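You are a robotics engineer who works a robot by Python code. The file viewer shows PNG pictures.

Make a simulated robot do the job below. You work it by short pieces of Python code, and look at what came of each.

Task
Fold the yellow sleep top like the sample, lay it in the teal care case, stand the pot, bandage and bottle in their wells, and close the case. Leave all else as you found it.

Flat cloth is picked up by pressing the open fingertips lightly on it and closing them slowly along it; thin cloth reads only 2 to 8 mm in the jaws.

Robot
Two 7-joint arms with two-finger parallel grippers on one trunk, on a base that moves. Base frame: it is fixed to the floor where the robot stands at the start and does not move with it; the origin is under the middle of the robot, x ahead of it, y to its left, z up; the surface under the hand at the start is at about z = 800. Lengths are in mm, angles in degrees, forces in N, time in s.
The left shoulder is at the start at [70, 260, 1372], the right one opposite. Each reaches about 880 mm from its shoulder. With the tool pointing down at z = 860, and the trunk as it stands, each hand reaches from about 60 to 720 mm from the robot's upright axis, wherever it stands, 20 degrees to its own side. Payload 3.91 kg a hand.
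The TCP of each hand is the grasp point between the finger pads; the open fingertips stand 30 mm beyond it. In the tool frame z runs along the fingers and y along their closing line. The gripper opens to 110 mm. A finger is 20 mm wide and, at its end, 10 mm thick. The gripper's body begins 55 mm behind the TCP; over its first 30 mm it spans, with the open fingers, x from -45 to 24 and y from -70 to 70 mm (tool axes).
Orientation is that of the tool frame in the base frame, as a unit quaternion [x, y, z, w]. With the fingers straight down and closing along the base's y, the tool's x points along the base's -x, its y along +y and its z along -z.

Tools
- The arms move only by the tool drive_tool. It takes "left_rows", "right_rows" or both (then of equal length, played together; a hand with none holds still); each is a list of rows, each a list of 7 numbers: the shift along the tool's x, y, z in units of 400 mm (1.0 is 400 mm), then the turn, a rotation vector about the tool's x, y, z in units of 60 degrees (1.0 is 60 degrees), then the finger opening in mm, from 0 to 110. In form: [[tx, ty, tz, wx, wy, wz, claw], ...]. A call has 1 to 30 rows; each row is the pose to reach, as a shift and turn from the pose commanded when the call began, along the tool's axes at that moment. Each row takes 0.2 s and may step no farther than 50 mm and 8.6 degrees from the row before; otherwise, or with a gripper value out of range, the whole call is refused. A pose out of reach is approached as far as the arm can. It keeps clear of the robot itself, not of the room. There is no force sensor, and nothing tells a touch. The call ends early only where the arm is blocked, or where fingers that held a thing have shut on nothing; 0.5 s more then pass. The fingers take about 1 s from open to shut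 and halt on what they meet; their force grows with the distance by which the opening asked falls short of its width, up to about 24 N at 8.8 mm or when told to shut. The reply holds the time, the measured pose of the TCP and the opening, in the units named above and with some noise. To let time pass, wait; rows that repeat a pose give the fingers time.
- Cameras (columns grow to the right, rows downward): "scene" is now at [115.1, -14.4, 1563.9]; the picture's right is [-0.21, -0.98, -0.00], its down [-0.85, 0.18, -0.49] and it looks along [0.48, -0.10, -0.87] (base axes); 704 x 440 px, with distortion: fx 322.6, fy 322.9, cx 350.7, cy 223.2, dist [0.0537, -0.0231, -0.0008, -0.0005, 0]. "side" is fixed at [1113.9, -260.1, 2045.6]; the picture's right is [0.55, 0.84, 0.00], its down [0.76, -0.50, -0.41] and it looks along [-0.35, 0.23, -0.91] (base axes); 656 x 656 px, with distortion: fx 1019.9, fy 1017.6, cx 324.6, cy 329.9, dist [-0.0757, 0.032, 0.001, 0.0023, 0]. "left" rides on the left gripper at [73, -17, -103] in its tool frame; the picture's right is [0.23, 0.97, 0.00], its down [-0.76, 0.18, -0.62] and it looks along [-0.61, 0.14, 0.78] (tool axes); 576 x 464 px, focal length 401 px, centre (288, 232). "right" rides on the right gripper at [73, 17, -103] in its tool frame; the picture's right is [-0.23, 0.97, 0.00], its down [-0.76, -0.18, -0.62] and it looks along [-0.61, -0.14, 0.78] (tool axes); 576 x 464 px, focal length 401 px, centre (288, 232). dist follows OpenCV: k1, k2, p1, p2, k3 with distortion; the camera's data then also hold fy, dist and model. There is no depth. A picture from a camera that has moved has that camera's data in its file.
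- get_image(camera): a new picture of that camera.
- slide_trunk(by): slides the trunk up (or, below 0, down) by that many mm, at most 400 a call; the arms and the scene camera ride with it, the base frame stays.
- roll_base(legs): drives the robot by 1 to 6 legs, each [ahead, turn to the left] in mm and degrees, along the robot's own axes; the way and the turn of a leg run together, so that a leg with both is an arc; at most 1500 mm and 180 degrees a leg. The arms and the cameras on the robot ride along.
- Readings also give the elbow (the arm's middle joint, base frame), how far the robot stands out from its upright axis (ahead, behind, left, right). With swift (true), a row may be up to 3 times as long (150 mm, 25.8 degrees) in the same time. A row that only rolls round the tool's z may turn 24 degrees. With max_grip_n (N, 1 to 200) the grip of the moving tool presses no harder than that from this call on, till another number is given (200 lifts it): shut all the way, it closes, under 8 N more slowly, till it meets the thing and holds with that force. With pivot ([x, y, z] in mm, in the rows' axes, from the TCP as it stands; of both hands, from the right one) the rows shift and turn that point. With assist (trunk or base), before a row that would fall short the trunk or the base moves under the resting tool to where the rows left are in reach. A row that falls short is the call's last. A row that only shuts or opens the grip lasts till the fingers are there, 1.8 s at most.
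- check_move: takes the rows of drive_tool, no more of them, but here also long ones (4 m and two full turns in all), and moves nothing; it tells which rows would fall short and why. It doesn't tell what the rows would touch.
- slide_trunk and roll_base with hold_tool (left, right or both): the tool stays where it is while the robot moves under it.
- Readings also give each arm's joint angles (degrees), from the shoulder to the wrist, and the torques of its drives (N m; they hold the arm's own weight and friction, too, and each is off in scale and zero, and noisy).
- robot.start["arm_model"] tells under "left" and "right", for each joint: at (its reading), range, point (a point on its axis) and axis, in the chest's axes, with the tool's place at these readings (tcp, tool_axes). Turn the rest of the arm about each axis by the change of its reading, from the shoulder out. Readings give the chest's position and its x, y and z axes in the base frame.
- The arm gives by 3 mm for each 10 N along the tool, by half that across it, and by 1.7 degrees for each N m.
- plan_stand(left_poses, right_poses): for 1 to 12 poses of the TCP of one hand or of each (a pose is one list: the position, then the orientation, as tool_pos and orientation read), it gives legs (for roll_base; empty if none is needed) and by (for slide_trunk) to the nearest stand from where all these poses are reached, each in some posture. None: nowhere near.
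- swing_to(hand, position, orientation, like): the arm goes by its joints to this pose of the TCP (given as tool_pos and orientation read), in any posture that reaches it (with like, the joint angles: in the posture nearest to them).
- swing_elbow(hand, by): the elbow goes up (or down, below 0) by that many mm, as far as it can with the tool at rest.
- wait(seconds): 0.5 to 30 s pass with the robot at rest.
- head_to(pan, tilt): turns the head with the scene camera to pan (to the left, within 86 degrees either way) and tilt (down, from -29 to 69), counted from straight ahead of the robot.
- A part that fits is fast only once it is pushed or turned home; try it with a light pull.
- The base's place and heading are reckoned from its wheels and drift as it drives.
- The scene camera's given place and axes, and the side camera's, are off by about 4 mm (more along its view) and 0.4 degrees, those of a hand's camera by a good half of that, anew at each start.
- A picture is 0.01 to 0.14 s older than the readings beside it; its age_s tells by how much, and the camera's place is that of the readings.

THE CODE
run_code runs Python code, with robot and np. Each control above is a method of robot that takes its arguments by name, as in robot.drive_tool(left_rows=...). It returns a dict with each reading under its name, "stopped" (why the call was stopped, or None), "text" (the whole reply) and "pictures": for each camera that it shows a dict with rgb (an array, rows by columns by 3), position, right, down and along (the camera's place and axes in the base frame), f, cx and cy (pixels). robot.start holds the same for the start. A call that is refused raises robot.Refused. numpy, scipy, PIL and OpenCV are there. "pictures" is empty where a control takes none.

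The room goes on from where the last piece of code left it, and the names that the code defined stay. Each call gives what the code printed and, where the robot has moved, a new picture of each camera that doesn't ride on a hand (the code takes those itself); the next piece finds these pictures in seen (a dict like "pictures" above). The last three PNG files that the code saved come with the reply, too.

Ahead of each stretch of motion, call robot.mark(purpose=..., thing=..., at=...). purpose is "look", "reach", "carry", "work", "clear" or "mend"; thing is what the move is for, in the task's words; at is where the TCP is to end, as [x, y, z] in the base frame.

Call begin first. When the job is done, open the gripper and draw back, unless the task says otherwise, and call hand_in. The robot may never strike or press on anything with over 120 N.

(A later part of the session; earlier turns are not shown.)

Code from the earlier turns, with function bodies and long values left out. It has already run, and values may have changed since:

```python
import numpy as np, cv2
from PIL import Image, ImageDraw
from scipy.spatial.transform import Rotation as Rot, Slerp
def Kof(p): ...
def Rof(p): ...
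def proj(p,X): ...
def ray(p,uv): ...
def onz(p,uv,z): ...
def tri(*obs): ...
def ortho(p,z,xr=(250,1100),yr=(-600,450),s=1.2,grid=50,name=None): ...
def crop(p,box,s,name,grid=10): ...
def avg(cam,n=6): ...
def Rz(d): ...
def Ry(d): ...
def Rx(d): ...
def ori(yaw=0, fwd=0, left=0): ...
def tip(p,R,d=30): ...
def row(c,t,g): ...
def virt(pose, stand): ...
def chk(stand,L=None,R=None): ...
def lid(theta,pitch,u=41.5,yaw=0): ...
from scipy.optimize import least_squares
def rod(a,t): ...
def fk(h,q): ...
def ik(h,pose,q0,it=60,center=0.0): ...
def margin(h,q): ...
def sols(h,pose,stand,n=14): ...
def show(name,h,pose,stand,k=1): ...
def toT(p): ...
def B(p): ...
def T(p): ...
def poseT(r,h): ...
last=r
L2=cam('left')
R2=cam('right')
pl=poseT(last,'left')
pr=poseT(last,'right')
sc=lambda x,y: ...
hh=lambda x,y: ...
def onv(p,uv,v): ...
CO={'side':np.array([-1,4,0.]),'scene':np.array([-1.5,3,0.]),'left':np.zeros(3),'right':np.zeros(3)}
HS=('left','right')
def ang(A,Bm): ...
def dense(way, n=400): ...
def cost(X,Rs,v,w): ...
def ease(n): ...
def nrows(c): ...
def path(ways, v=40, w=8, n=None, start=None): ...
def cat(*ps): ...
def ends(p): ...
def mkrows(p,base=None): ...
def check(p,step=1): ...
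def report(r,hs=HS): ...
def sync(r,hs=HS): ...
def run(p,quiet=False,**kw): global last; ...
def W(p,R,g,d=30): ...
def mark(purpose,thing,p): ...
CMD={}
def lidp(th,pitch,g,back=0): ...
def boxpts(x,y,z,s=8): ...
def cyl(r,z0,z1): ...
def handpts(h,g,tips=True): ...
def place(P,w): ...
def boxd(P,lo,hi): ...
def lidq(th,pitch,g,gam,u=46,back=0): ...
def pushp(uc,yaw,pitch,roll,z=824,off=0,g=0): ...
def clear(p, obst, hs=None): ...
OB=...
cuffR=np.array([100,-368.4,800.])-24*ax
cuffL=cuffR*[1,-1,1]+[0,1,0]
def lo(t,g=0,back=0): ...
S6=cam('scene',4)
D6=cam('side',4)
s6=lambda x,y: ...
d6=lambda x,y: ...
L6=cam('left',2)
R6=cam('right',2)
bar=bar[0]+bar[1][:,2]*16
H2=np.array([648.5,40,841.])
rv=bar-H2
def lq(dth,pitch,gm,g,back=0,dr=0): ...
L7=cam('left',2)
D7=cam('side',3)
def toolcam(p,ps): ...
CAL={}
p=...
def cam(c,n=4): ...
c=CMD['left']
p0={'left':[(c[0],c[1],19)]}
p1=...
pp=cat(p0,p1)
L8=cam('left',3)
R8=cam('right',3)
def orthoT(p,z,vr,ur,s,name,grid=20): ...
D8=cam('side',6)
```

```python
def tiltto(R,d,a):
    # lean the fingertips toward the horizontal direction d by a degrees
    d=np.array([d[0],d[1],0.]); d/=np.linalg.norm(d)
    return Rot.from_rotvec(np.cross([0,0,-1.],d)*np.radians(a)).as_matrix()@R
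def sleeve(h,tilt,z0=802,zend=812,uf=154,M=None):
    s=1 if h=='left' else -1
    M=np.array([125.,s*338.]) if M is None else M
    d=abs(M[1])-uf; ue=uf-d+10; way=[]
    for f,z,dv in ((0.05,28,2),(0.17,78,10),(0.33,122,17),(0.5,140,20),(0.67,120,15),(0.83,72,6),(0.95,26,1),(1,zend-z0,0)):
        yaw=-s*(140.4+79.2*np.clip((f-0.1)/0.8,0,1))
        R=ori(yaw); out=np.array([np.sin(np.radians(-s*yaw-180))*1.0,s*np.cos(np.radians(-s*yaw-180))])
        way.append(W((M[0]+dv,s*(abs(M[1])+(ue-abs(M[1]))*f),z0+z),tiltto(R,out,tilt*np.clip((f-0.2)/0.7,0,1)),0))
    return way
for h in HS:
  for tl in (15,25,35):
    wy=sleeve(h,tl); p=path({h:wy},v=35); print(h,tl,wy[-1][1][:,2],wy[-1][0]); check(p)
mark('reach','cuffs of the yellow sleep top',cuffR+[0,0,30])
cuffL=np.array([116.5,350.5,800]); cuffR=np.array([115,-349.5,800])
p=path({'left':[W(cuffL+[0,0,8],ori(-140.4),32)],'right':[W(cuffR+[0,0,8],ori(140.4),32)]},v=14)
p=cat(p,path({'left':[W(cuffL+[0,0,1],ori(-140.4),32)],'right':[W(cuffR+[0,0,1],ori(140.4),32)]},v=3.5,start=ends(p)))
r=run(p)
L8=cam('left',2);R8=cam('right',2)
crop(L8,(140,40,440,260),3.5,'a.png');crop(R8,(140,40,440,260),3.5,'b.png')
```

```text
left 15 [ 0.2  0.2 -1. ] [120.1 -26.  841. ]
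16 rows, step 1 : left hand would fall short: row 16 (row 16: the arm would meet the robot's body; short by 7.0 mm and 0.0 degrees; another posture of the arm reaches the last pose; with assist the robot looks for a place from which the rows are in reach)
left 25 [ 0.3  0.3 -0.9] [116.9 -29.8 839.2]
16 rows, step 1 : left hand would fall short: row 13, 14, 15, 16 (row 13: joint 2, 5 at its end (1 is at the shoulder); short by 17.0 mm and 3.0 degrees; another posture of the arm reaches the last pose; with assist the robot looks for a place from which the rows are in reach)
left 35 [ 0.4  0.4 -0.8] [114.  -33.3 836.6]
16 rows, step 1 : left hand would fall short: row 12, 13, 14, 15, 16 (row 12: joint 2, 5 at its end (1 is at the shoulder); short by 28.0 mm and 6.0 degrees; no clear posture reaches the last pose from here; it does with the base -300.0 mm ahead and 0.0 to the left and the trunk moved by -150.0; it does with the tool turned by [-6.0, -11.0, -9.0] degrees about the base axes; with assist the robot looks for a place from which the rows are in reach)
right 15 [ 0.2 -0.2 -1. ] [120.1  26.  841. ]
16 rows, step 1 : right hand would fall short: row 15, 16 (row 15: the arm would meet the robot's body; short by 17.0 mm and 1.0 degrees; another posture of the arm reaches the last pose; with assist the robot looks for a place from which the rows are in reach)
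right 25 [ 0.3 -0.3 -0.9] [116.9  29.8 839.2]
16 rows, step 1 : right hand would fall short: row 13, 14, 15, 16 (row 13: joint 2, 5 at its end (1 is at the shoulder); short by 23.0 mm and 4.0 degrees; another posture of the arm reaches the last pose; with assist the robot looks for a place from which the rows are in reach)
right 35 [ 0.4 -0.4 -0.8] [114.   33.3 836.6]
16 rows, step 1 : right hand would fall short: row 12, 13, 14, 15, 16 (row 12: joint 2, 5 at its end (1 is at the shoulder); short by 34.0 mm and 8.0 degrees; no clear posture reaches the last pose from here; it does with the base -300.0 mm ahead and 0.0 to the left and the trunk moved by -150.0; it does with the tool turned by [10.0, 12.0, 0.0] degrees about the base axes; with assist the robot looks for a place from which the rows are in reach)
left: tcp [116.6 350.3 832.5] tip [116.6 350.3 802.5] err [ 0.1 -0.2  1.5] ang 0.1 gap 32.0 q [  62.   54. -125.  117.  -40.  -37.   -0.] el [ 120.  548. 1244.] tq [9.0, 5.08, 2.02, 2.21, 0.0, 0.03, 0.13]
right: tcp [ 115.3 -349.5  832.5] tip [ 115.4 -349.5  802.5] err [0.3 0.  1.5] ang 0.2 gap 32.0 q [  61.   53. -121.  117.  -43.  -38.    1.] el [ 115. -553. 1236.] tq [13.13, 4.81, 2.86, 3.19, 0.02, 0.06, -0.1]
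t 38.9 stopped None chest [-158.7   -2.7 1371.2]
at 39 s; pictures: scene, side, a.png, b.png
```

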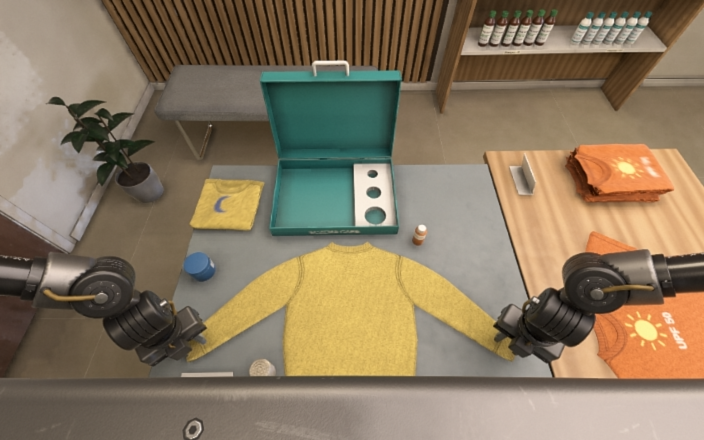

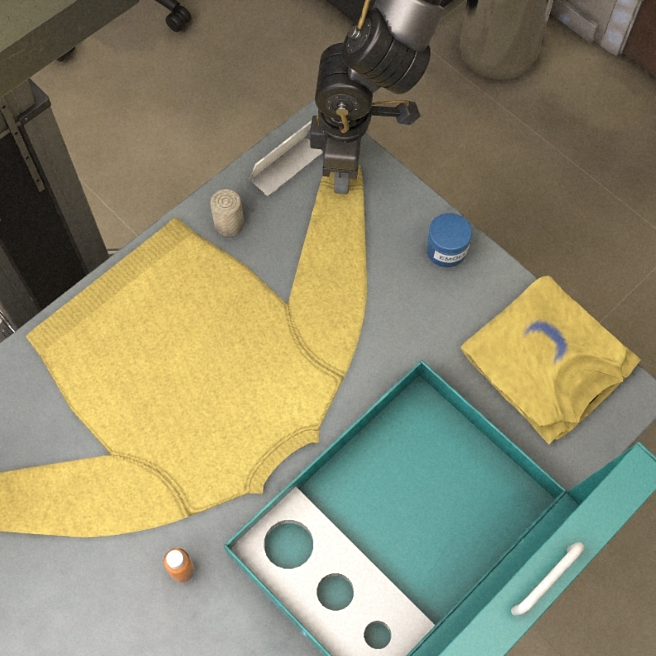

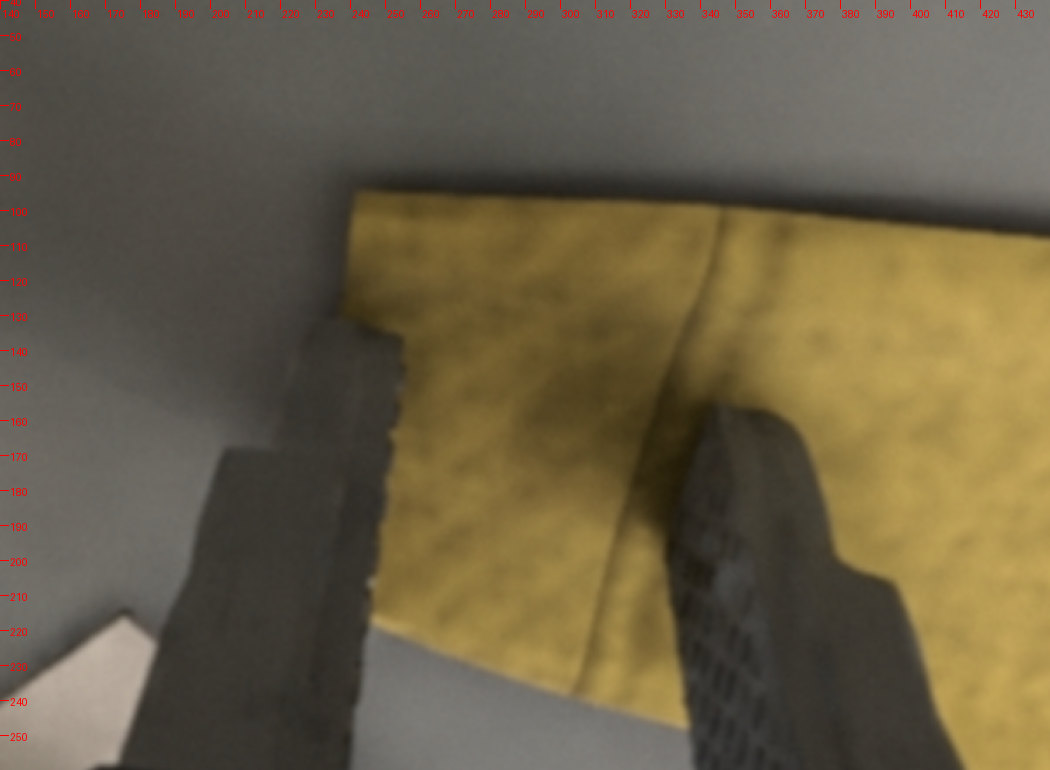

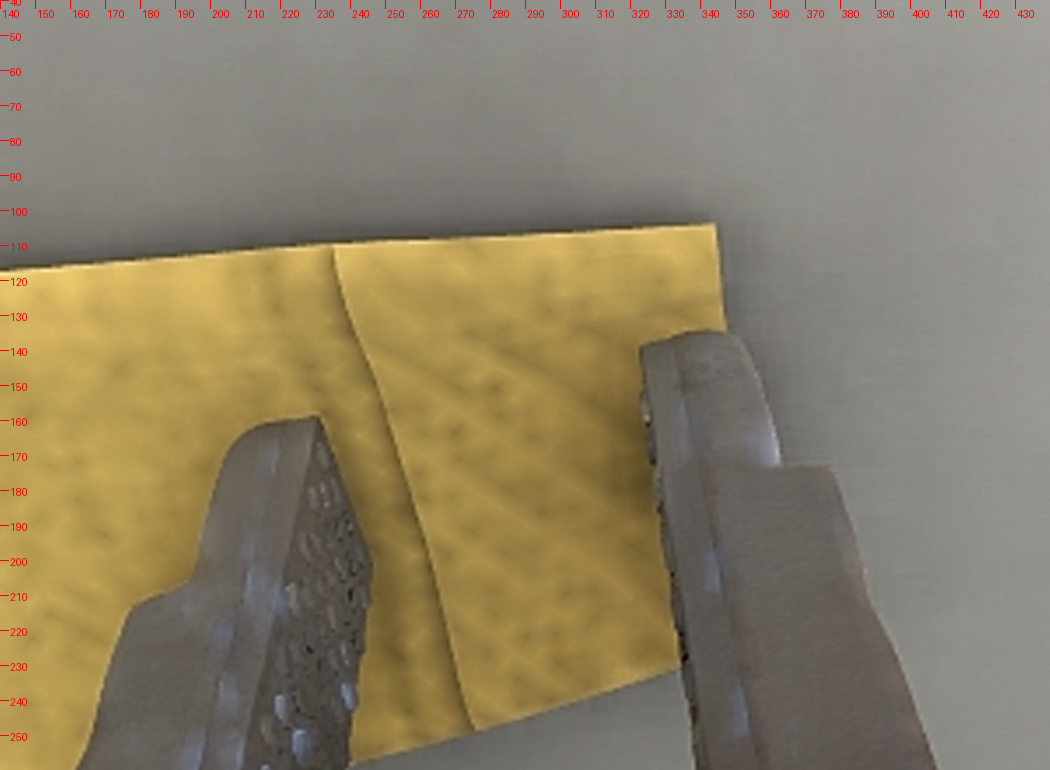

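```python
def pinch(dirs,g0,frac=0.8,step=4,dz=0):
    # close along the cloth; the hand follows the closing toward dirs[h], so the inner finger hardly drags
    out={}
    gs=list(np.arange(g0-step,3,-step))+[0,0,0]
    for h,d in dirs.items():
        c=CMD[h]; d=np.array([d[0],d[1],0.]); d/=max(np.linalg.norm(d),1e-9)
        out[h]=[(c[0]+d*frac*(g0-max(g,4))/2+[0,0,dz*min(1,(g0-g)/g0)],c[1],g) for g in gs]
    return out
mark('work','sleeves of the yellow sleep top (pinch the cuffs)',[125,-338,850])
p=pinch({'left':(0.637,-0.77),'right':(0.637,0.77)},32)
r=run(p,max_grip_n=200)
L8=cam('left',2);R8=cam('right',2)
p=path({h:[(CMD[h][0]+[3,-s*6,20],CMD[h][1],0)] for h,s in (('left',1),('right',-1))},v=10)
r=run(p)
L9=cam('left',2);R9=cam('right',2)
def pair(a,b,box,s,name):
    A=crop(a,box,s,None,20);Bb=crop(b,box,s,None,20); im=Image.new('RGB',(A.width*2,A.height)); im.paste(A,(0,0)); im.paste(Bb,(A.width,0)); im.save(name)
pair(L8,R8,(140,20,440,300),2.4,'a.png');pair(L9,R9,(140,20,440,300),2.4,'b.png')
```

```text
left: tcp [123.1 341.9 832.5] tip [123.  342.  802.5] err [-0.5  0.   1.5] ang 0.3 gap 4.2 q [  63.   53. -124.  116.  -42.  -37.    2.] el [ 131.  540. 1242.] tq [10.13, 4.56, 3.16, 2.3, 0.28, -0.08, 0.13]
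right: tcp [ 121.9 -341.   832.5] tip [ 122.  -341.1  802.5] err [-0.2 -0.1  1.5] ang 0.2 gap 5.2 q [  61.   52. -121.  116.  -45.  -38.    3.] el [ 123. -545. 1234.] tq [13.63, 4.11, 3.47, 3.6, 0.24, 0.04, -0.13]
t 46.0 stopped None chest [-159.1   -2.7 1371.2]
left: tcp [126.7 335.6 850.3] tip [126.6 335.7 820.3] err [ 0.1 -0.3 -0.7] ang 0.3 gap 4.2 q [  65.   52. -124.  119.  -46.  -37.    6.] el [ 137.  539. 1250.] tq [10.38, 4.6, 3.21, 3.16, -0.06, 0.04, 0.15]
right: tcp [ 125.  -334.8  851.5] tip [ 125.1 -334.9  821.5] err [-0.1  0.   0.5] ang 0.1 gap 5.2 q [  63.   52. -120.  119.  -49.  -38.    7.] el [ 130. -544. 1242.] tq [13.78, 4.57, 3.41, 4.1, 0.06, -0.05, -0.09]
t 47.7 stopped None chest [-158.2   -2.5 1371.1]
at 48 s; pictures: scene, side, a.png, b.png
```

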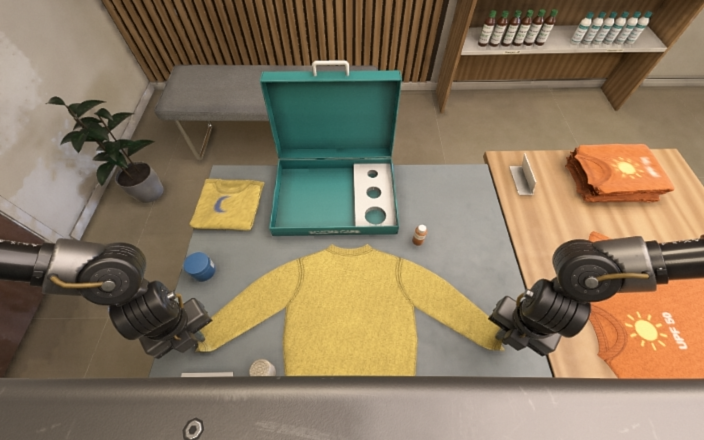

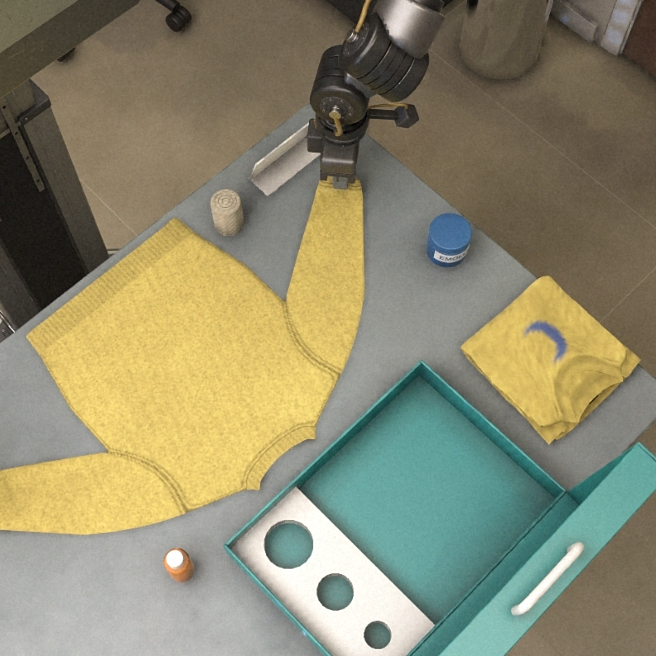

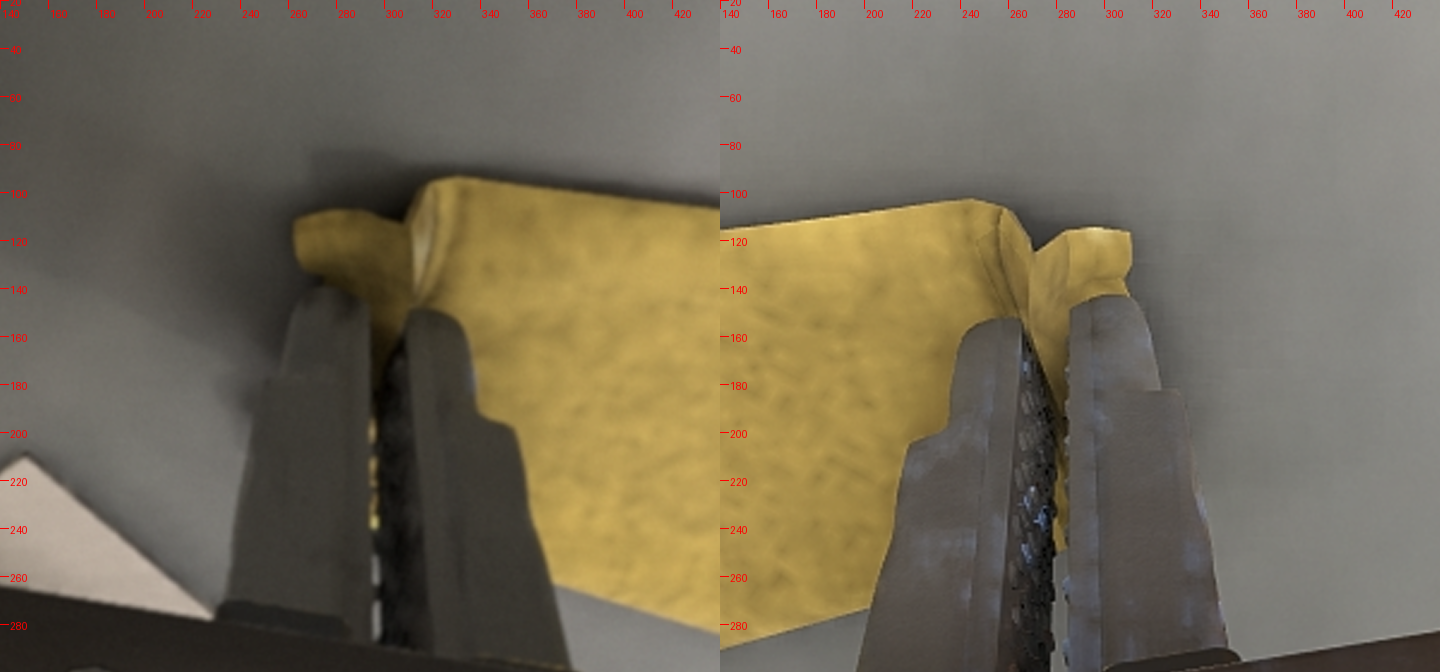

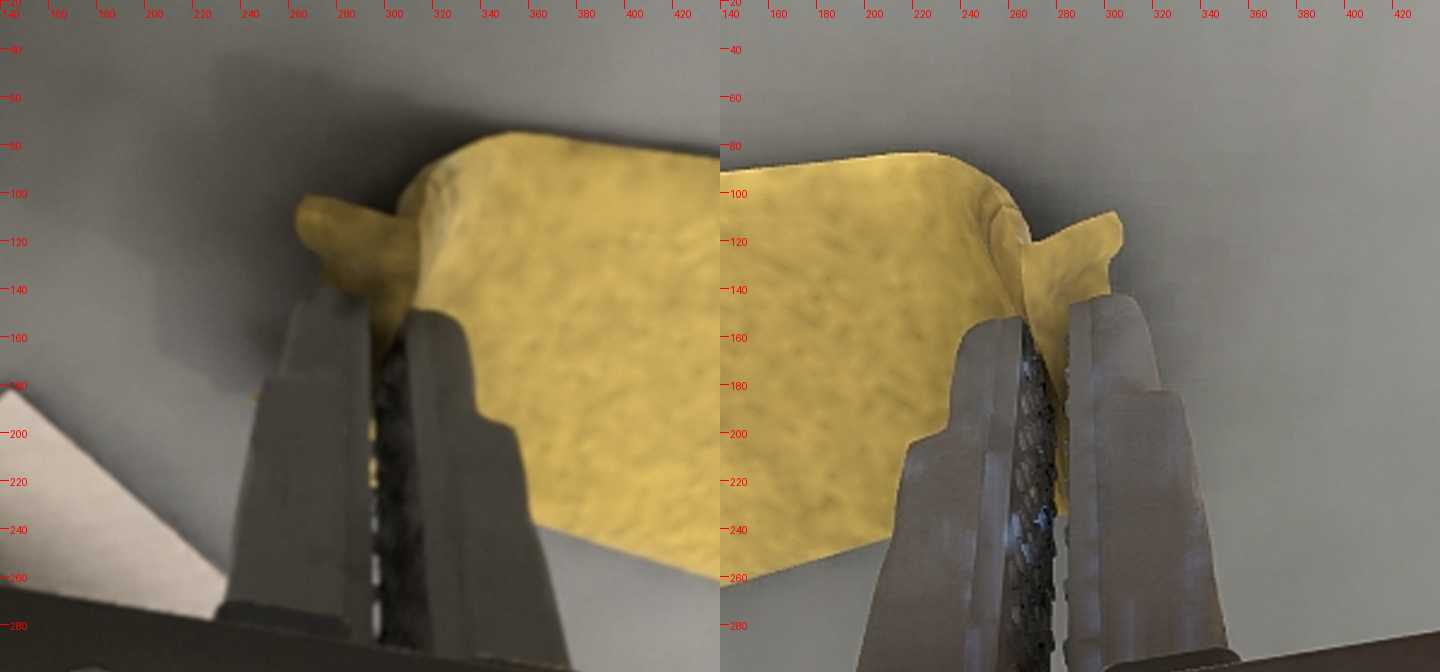

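```python
report(last)
print({h:(CMD[h][0],CMD[h][2]) for h in HS})
D9=cam('side',6);orthoT(D9,803,(-40,460),(-400,440),1.5,'c.png',50)
def sleeve2(h,tilt,end,yaw_end,zend=812,peak=140,z0=802):
    s=1 if h=='left' else -1
    M=np.array([124.,s*341.]); E=np.array([end[0],s*end[1]]); way=[]
    for f,z,dv in ((0.17,.56,10),(0.33,.87,17),(0.5,1,20),(0.67,.86,15),(0.83,.52,6),(0.95,.2,1),(1,(zend-z0)/peak,0)):
        yaw=140.4+(yaw_end-140.4)*np.clip((f-0.1)/0.8,0,1)
        R=ori(-s*yaw); out=np.array([np.sin(np.radians(yaw-180)),s*np.cos(np.radians(yaw-180))])
        P=M+(E-M)*f
        way.append(W((P[0]+dv,P[1],z0+z*peak),tiltto(R,out,tilt*np.clip((f-0.3)/0.65,0,1)),0))
    return way
for h in HS:
  for tl,end,ye in ((0,(124,-22),219.6),(8,(124,-22),219.6),(12,(100,-10),227),(12,(80,5),235),(20,(80,5),235)):
    wy=sleeve2(h,tl,end,ye); p=path({h:wy},v=35); print(h,tl,end,wy[-1][1][:,2],end=' '); check(p)
```

```text
left: tcp [126.7 335.6 850.3] tip [126.6 335.7 820.3] err [ 0.1 -0.3 -0.7] ang 0.3 gap 4.2 q [  65.   52. -124.  119.  -46.  -37.    6.] el [ 137.  539. 1250.] tq [10.38, 4.6, 3.21, 3.16, -0.06, 0.04, 0.15]
right: tcp [ 125.  -334.8  851.5] tip [ 125.1 -334.9  821.5] err [-0.1  0.   0.5] ang 0.1 gap 5.2 q [  63.   52. -120.  119.  -49.  -38.    7.] el [ 130. -544. 1242.] tq [13.78, 4.57, 3.41, 4.1, 0.06, -0.05, -0.09]
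t 47.7 stopped None chest [-158.2   -2.5 1371.1]
{'left': (array([126.6, 335.9, 851. ]), np.float64(0.0)), 'right': (array([ 125.1, -334.9,  851. ]), np.float64(0.0))}
left 0 (124, -22) [ 0.  0. -1.] 15 rows, step 1 : every row is in reach
left 8 (124, -22) [ 0.1  0.1 -1. ] 15 rows, step 1 : every row is in reach
left 12 (100, -10) [ 0.2  0.1 -1. ] 16 rows, step 1 : every row is in reach
left 12 (80, 5) [ 0.2  0.1 -1. ] 16 rows, step 1 : every row is in reach
left 20 (80, 5) [ 0.3  0.2 -0.9] 16 rows, step 1 : left hand would fall short: row 14, 15, 16 (row 14: joint 2, 5 at its end (1 is at the shoulder); short by 32.0 mm and 5.0 degrees; another posture of the arm reaches the last pose; with assist the robot looks for a place from which the rows are in reach)
right 0 (124, -22) [ 0.  0. -1.] 15 rows, step 1 : every row is in reach
right 8 (124, -22) [ 0.1 -0.1 -1. ] 15 rows, step 1 : every row is in reach
right 12 (100, -10) [ 0.2 -0.1 -1. ] 16 rows, step 1 : every row is in reach
right 12 (80, 5) [ 0.2 -0.1 -1. ] 16 rows, step 1 : every row is in reach
right 20 (80, 5) [ 0.3 -0.2 -0.9] 16 rows, step 1 : right hand would fall short: row 14, 15, 16 (row 14: joint 2, 5 at its end (1 is at the shoulder); short by 35.0 mm and 5.0 degrees; another posture of the arm reaches the last pose; with assist the robot looks for a place from which the rows are in reach)
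at 48 s; pictures: scene, side, c.png
```

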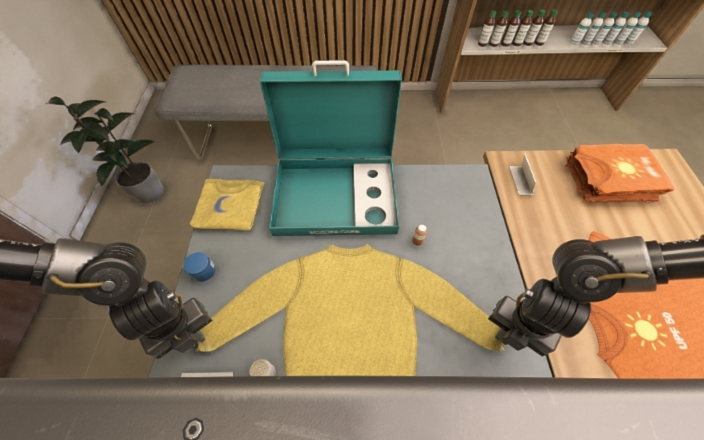

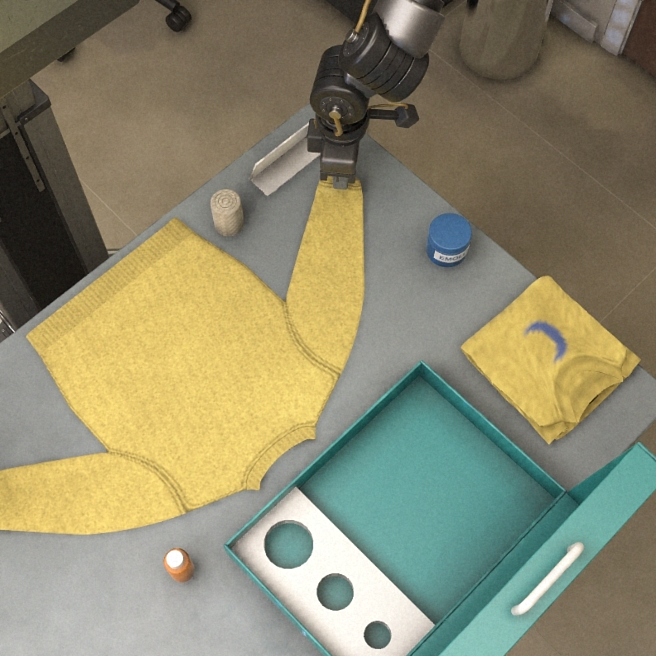

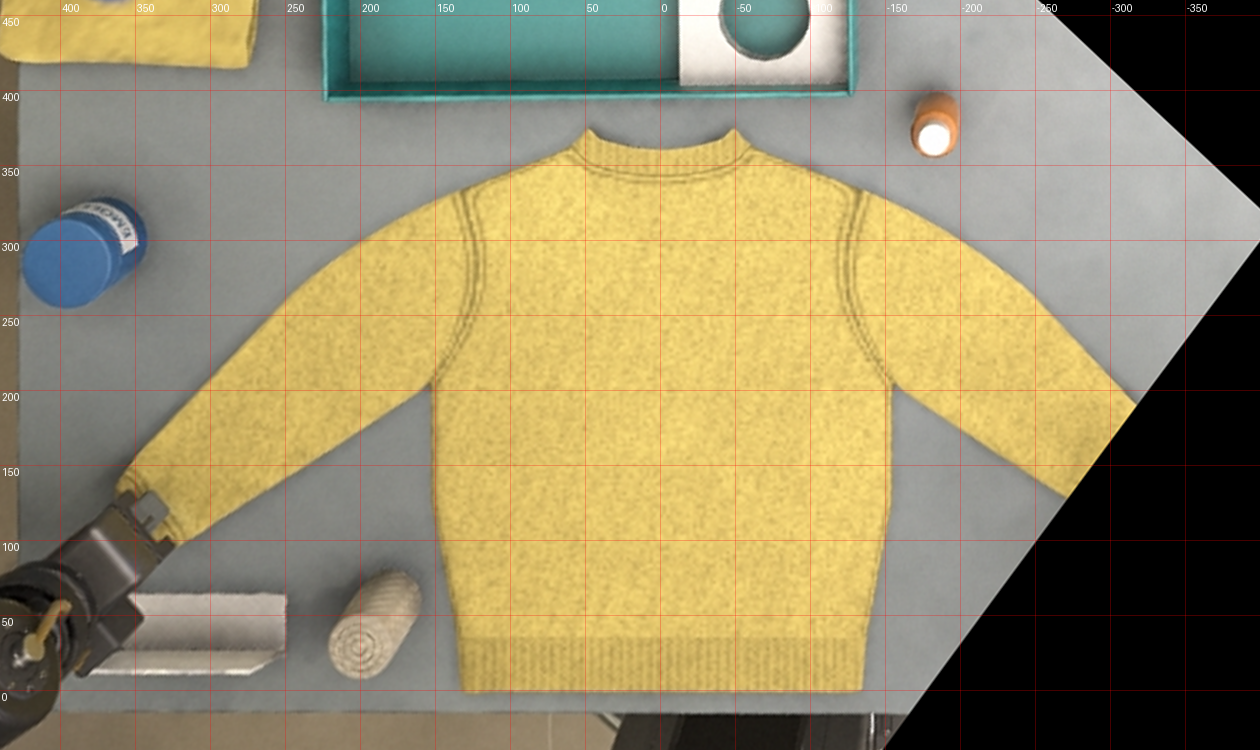

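```python
wy=sleeve2('left',12,(100,-10),227,zend=813,peak=130)
p=path({'left':wy},v=30)
clear(p,OB)
mark('work','left sleeve of the yellow sleep top (fold it in)',wy[-1][0])
r=run(p)
L9=cam('left',2);crop(L9,(0,0,576,340),2,'a.png',20)
D9=cam('side',6);orthoT(D9,806,(-40,420),(-300,300),2,'c.png',50)
```

```text
{'hands': (150.0, 16), 'l-table': (11.1, 16), 'l-sign': (48.9, 0)}
left: tcp [ 94.7 -14.7 842.7] tip [ 99.3 -10.4 813.4] err [-0.7 -0.4  0.4] ang 0.1 gap 3.9 q [  65.  -23. -132.   97.  -75.  -29.   -9.] el [ 211.   88. 1209.] tq [11.81, -6.07, 5.25, 2.24, -0.36, -0.12, 0.18]
t 51.7 stopped None chest [-158.4   -3.  1371.9]
at 52 s; pictures: scene, side, a.png, c.png
```

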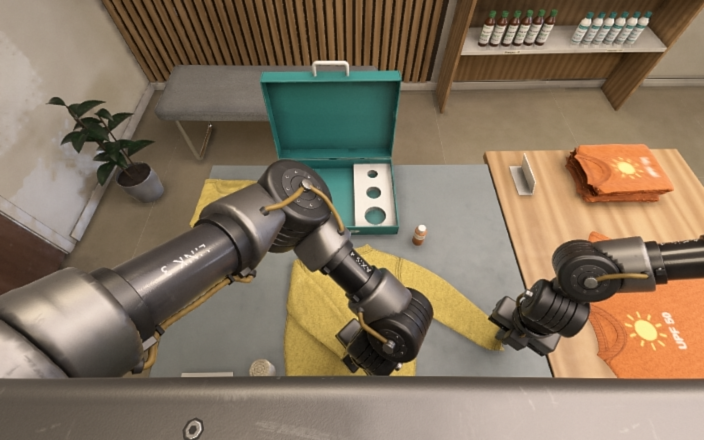

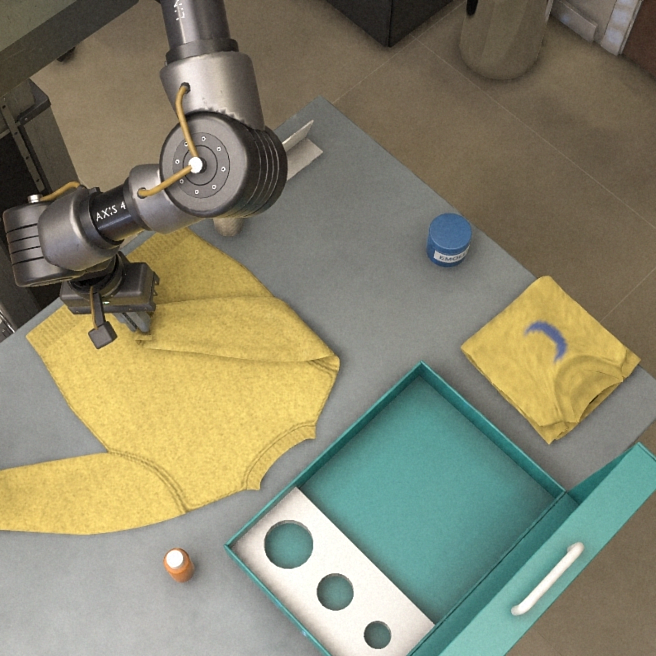

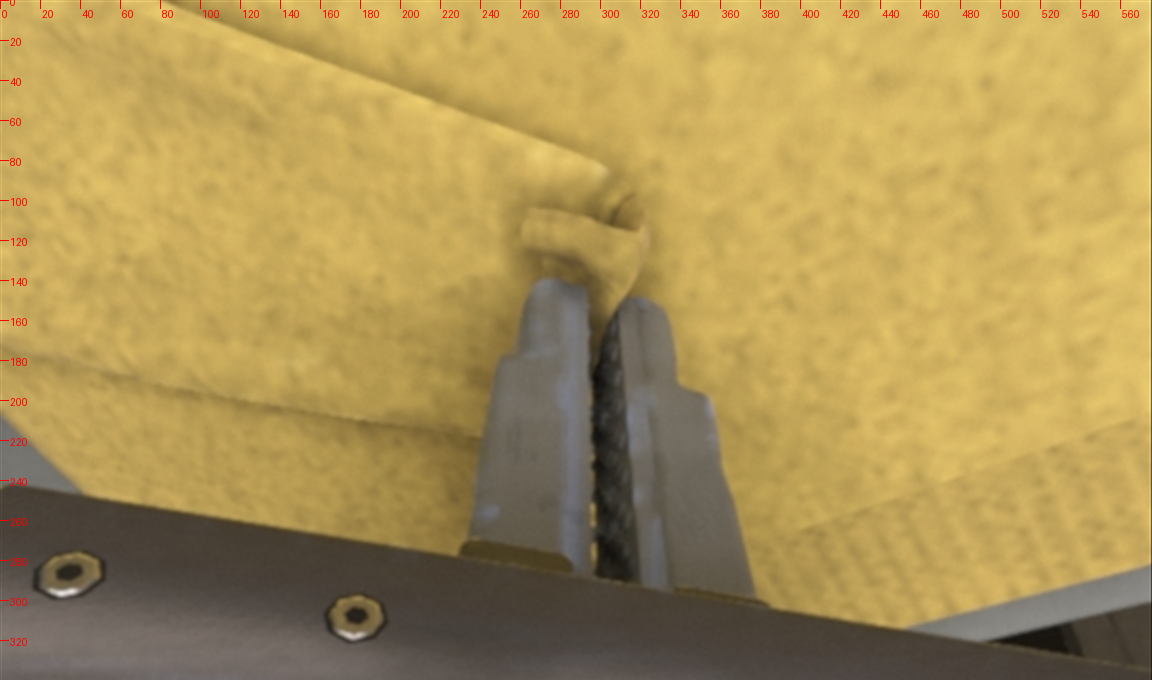

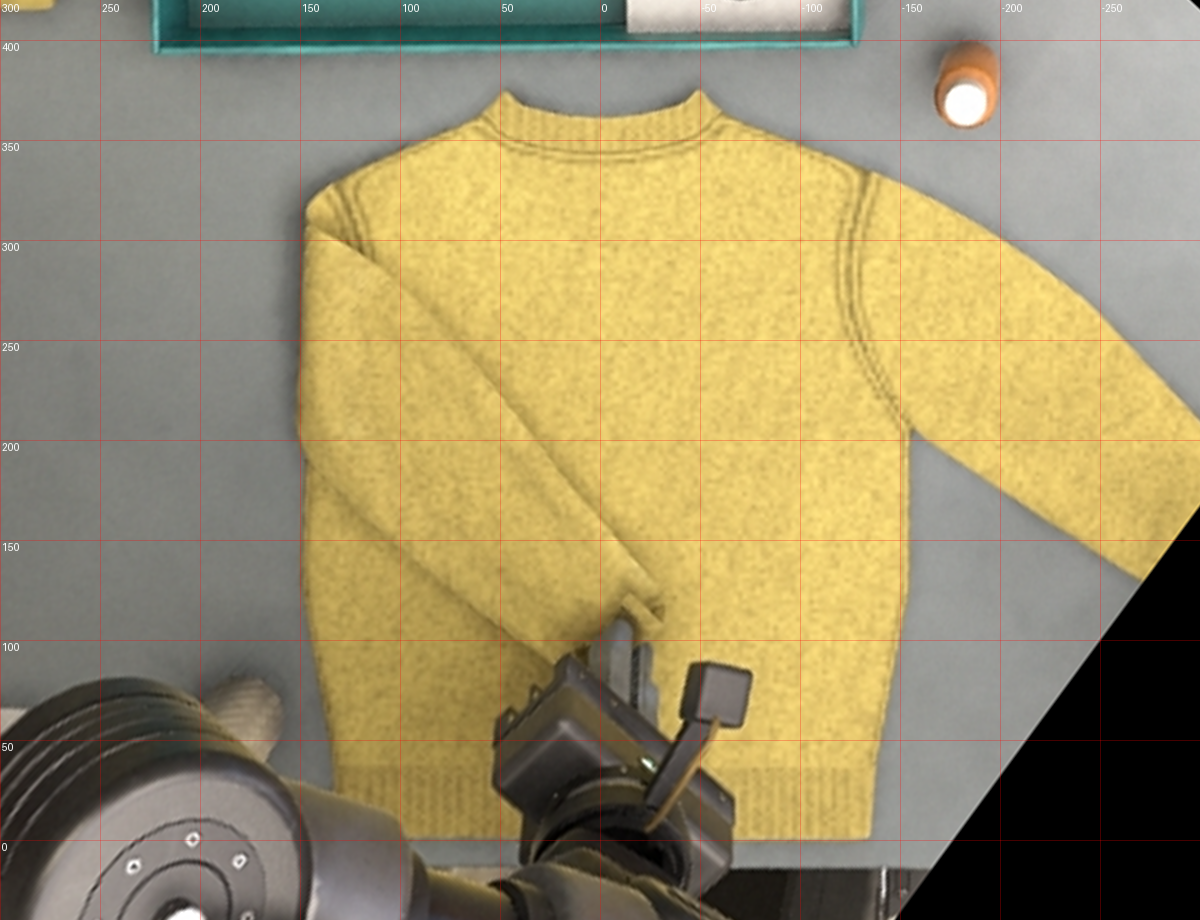

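```python
c=CMD['left']; dd=np.array([-0.73,-0.68,0])
R0_=ori(-227)
p0={'left':[(c[0],c[1],20)]}
tp=c[0]+c[1][:,2]*30
p1=path({'left':[W(tp+dd*16+[0,0,2],tiltto(R0_,(0.73,0.68),5),22),W(tp+dd*28+[0,0,14],R0_,24),W(tp+dd*22+[0,0,50],R0_,26)]},v=16,start=ends(p0))
p2=path({'left':[W((180,70,880),ori(-200),32),W((285,136,850),ori(-180),34)]},v=40,start=ends(p1))
pp=cat(p0,p1,p2); check(pp)
mark('clear','left cuff of the yellow sleep top',[285,136,880])
r=run(p0); La=cam('left',2)
r=run(cat(p1,p2))
crop(La,(100,20,480,300),2.5,'a.png',20)
D9=cam('side',6);orthoT(D9,806,(-40,420),(-300,300),2,'c.png',50)
S9=cam('scene',6);orthoT(S9,806,(-40,420),(-300,300),2,'b.png',50)
```

```text
15 rows, step 1 : every row is in reach
left: tcp [ 95.2 -14.5 842.6] tip [ 99.7 -10.2 813.3] err [-0.3 -0.3  0.3] ang 0.2 gap 20.0 q [  65.  -23. -132.   97.  -75.  -29.   -9.] el [ 211.   88. 1209.] tq [11.65, -5.61, 4.75, 1.64, -0.4, -0.01, 0.19]
t 52.4 stopped None chest [-158.2   -2.7 1371.8]
left: tcp [284.5 136.2 879.7] tip [284.3 136.1 849.7] err [-0.5  0.2 -0.3] ang 0.4 gap 35.1 q [  75.   17. -116.   96.  -60.  -17.  -13.] el [ 268.  340. 1263.] tq [18.57, -0.5, 5.19, 1.31, -0.13, -0.11, 0.2]
t 55.8 stopped None chest [-158.4   -2.6 1371.3]
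at 56 s; pictures: scene, side, a.png, c.png, b.png
```

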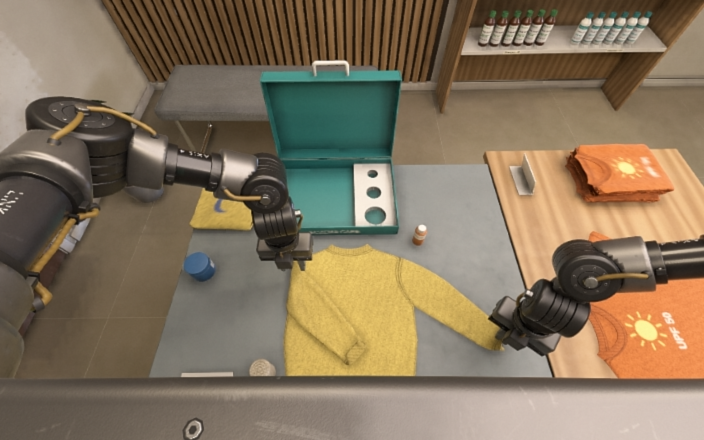

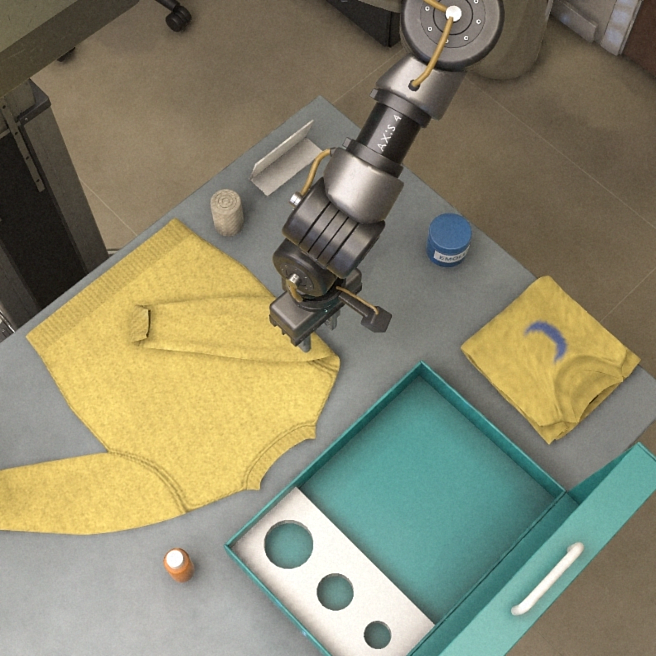

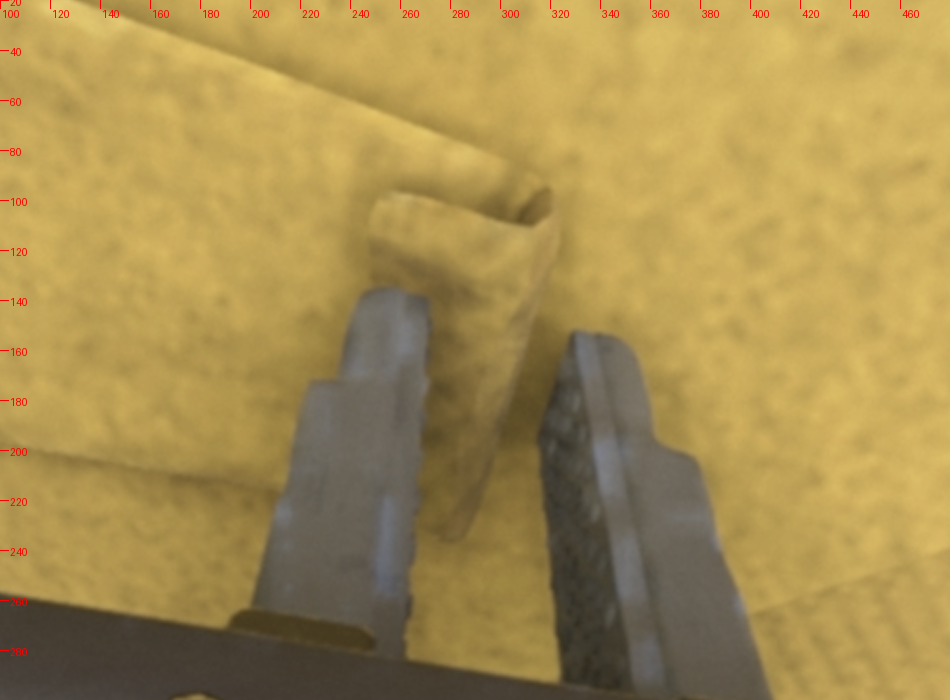

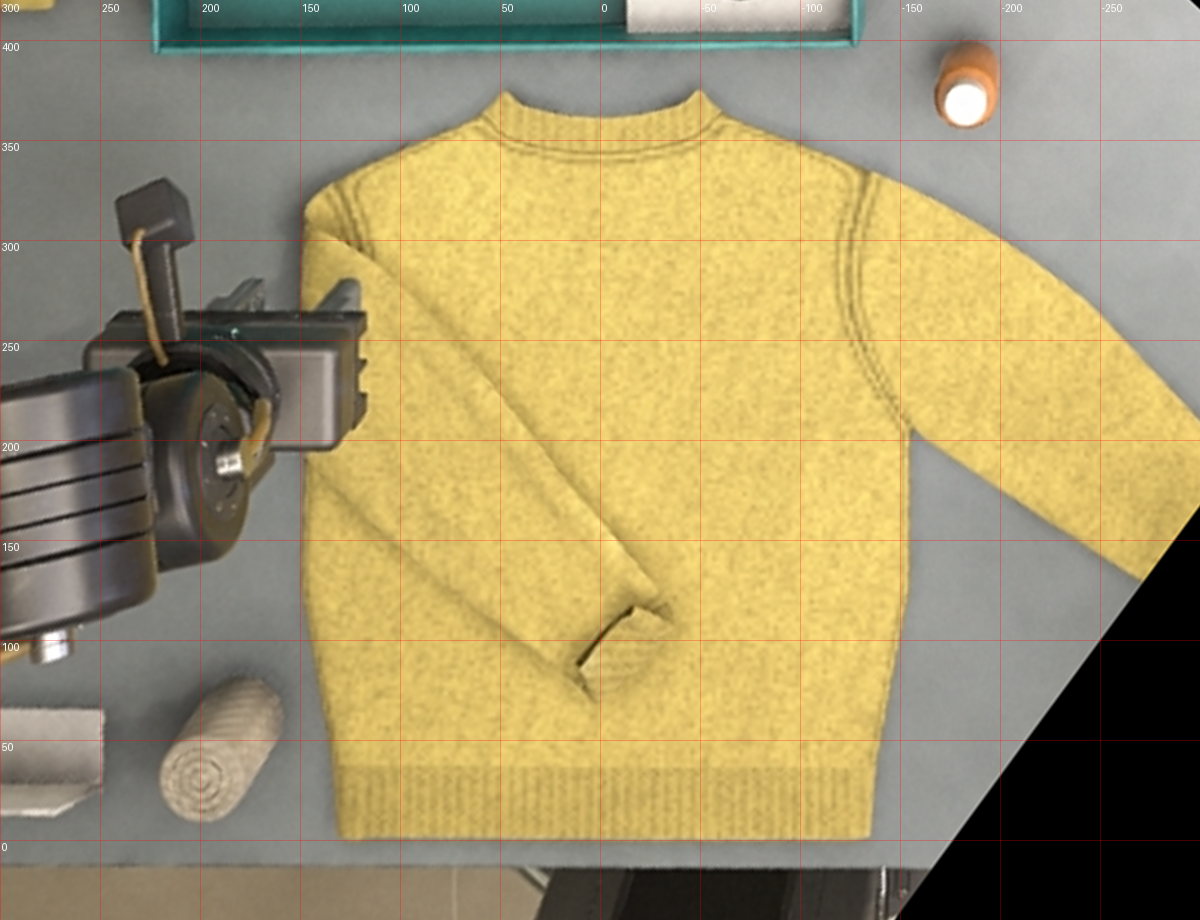

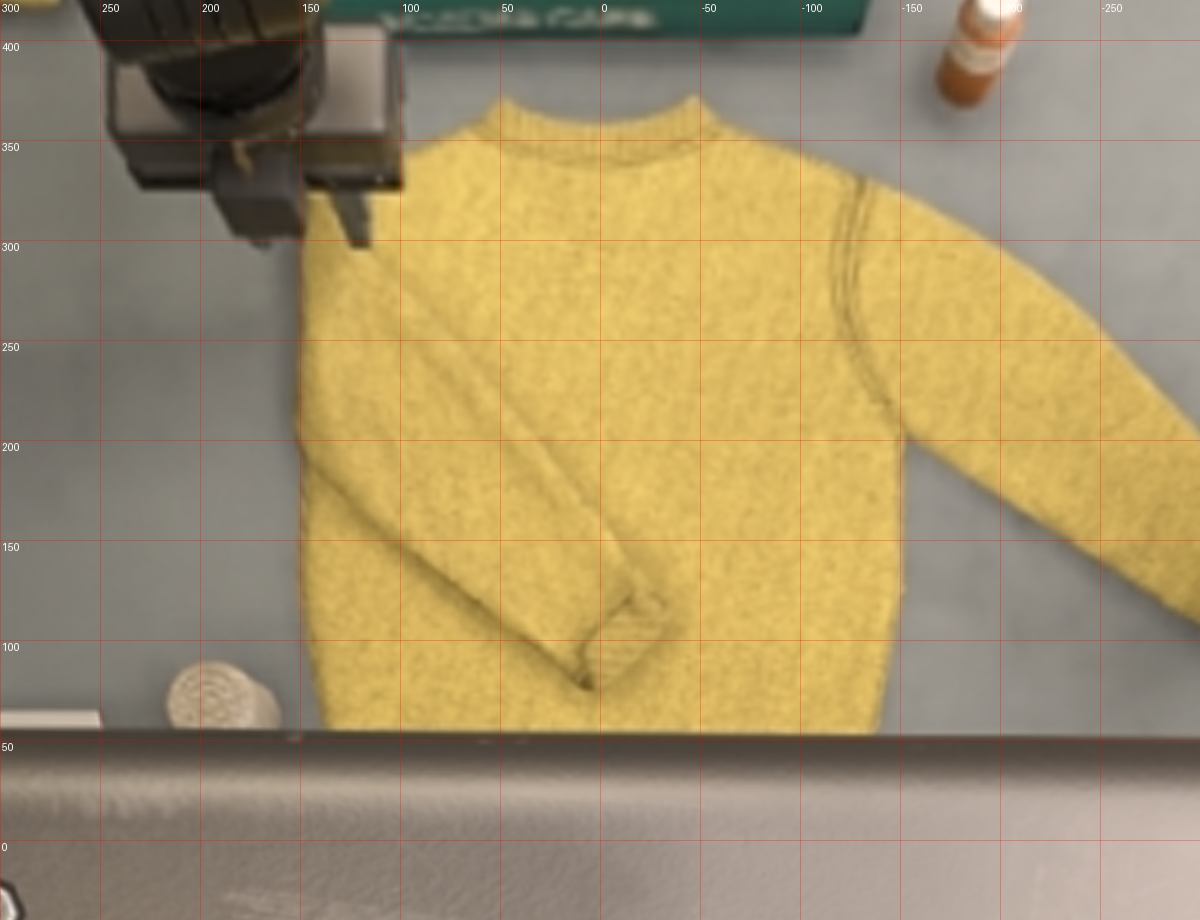

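```python
wy=sleeve2('right',8,(122,17),220.5,zend=815,peak=130)
pS=path({'right':wy},v=30); clear(pS,OB); check(pS)
c=pS['right'][-1]; tp=c[0]+c[1][:,2]*30
p1=path({'right':[W(tp+[-8,8,18],ori(220),24),W(tp+[-25,35,45],ori(210),28),W((30,128,845),ori(180),32)]},v=30,start=ends(pS))
check(cat(pS,p1))
for dz in (58,0,-100,-200):
    st_=(-158,-2.5,-0.4,dz); print(dz)
    show('far R','right',tip((285,135,802),ori(180)),st_)
    show('far R t8','right',tip((285,135,802),ori(180,0,8)),st_)
    show('far R 250','right',tip((255,135,802),ori(180)),st_)
    show('near R','right',tip((30,128,802),ori(180)),st_)
    show('near R to','right',tip((30,60,812),ori(180,0,35)),st_)
    show('near L to','left',tip((30,60,812),ori(180,0,15)),st_)
    show('far L to','left',tip((285,50,812),ori(180,0,15)),st_,3)
    show('far L to30','left',tip((285,50,812),ori(180,0,30)),st_,3)
```

```text
{'hands': (49.0, 15), 'r-table': (13.7, 15)}
16 rows, step 1 : every row is in reach
25 rows, step 1 : right hand would fall short: row 23, 24, 25 (row 23: the arm would meet the robot's body; short by 26.0 mm and 6.0 degrees; the last pose is in reach with the trunk moved by -600.0 mm; with assist the robot looks for a place from which the rows are in reach)
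58
far R right 0
far R t8 right 8 | m2 q[ 37. -21. -52.  29. -40. -54. -91.] el[ 292. -101. 1166.]
far R 250 right 0
near R right 7 | m13 q[  4. -10. -72.  77.  -9. -88. -99.] el[ 103. -164. 1064.]
near R to right 11 | m42 q[ 16.  19. -86.  99. -22. -42. -68.] el[ 174. -357. 1078.]
near L to left 7 | m10 q[  -1.    9.  -66.  100.  -12. -105. -102.] el[  76.  295. 1052.]
far L to left 11 | m16 q[ 29.  -7. -40.  53. -64. -88. -79.] el[ 272.  196. 1115.] | m12 q[  59.  -11. -115.   49.  -71.  -18.  -22.] el[ 376.  160. 1230.] | m12 q[  57.  -10. -111.   49.  -72.  -22.  -25.] el[ 373.  164. 1223.]
far L to30 left 3 | m13 q[  28.  -10.  -56.   50.   -7.  -99. -122.] el[ 256.  168. 1112.] | m5 q[ 42. -18. -60.  23. -63. -80. -68.] el[ 316.  121. 1177.] | m4 q[ 43. -19. -62.  21. -64. -77. -66.] el[ 318.  114. 1183.]
0
far R right 5 | m1 q[ 33. -22. -42.  45. -43. -79. -92.] el[ 274.  -99. 1096.]
far R t8 right 4 | m4 q[ 35. -19. -45.  45. -55. -68. -79.] el[ 291. -119. 1097.]
far R 250 right 7 | m1 q[  25.  -22.  -42.   54.  -33.  -86. -102.] el[ 237. -101. 1071.]
near R right 2 | m10 q[  0. -13. -61.  86. -36. -99. -83.] el[  88. -151. 1009.]
near R to right 6 | m34 q[  4.  17. -63. 110. -43. -53. -69.] el[ 109. -346. 1004.]
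near L to left 9 | m4 q[  60.  -19. -132.  106.  -80.  -26.   45.] el[ 364.  118. 1179.]
far L to left 11 | m13 q[  70.  -10. -123.   67.  -71.  -10.   -7.] el[ 410.  168. 1231.] | m12 q[  72.  -11. -127.   68.  -68.   -7.   -5.] el[ 412.  162. 1240.] | m10 q[  68.   -9. -118.   66.  -74.  -13.   -9.] el[ 407.  175. 1220.]
far L to30 left 7 | m4 q[  26.   -9.  -49.   65.  -18. -111. -116.] el[ 250.  181. 1047.] | m3 q[  30.   -7.  -71.   62.   35. -112. -154.] el[ 267.  182. 1057.] | m1 q[  35.  -17.  -83.   38.   83. -114.  164.] el[ 274.  118. 1085.]
-100
far R right 5 | m1 q[ 64. -22. -87.  50. -83. -26. -21.] el[ 377.  -89. 1127.]
far R t8 right 5 | m7 q[ 68. -16. -95.  62. -73. -17. -15.] el[ 399. -127. 1137.]
far R 250 right 5 | m1 q[  24.  -22.  -54.   74.   27. -107. -149.] el[226. -95. 968.]
near R right 0
near R to right 7 | m17 q[ 37.  14. -91. 127. -60. -56. -11.] el[ 293. -322.  971.]
near L to left 4 | m1 q[  73.  -22. -124.  124.  -83.  -15.   61.] el[ 392.   95. 1158.]
far L to left 2 | m12 q[  86.   -9. -124.   86.  -72.   -0.    7.] el[ 437.  174. 1227.] | m10 q[  84.   -8. -121.   85.  -74.   -2.    6.] el[ 437.  179. 1220.]
far L to30 left 0
-200
far R right 2 | m1 q[ 83. -22. -97.  65. -83.  -4.  -3.] el[ 406.  -90. 1129.]
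far R t8 right 2 | m7 q[  88.  -16. -105.   78.  -68.    1.    4.] el[ 425. -128. 1154.]
far R 250 right 3 | m1 q[  86.  -22. -101.   74.  -79.   -1.    6.] el[ 408.  -90. 1143.]
near R right 0
near R to right 6 | m2 q[ -13.   -3.  -57.  142.   23. -110. -147.] el[   1. -213.  802.]
near L to left 0
far L to left 0
far L to30 left 2 | m1 q[ 100.  -22. -129.   85.  -78.   21.   10.] el[ 410.   96. 1213.] | m1 q[ 100.  -22. -129.   85.  -78.   21.   10.] el[ 410.   96. 1213.]
at 56 s; pictures: scene, side
```

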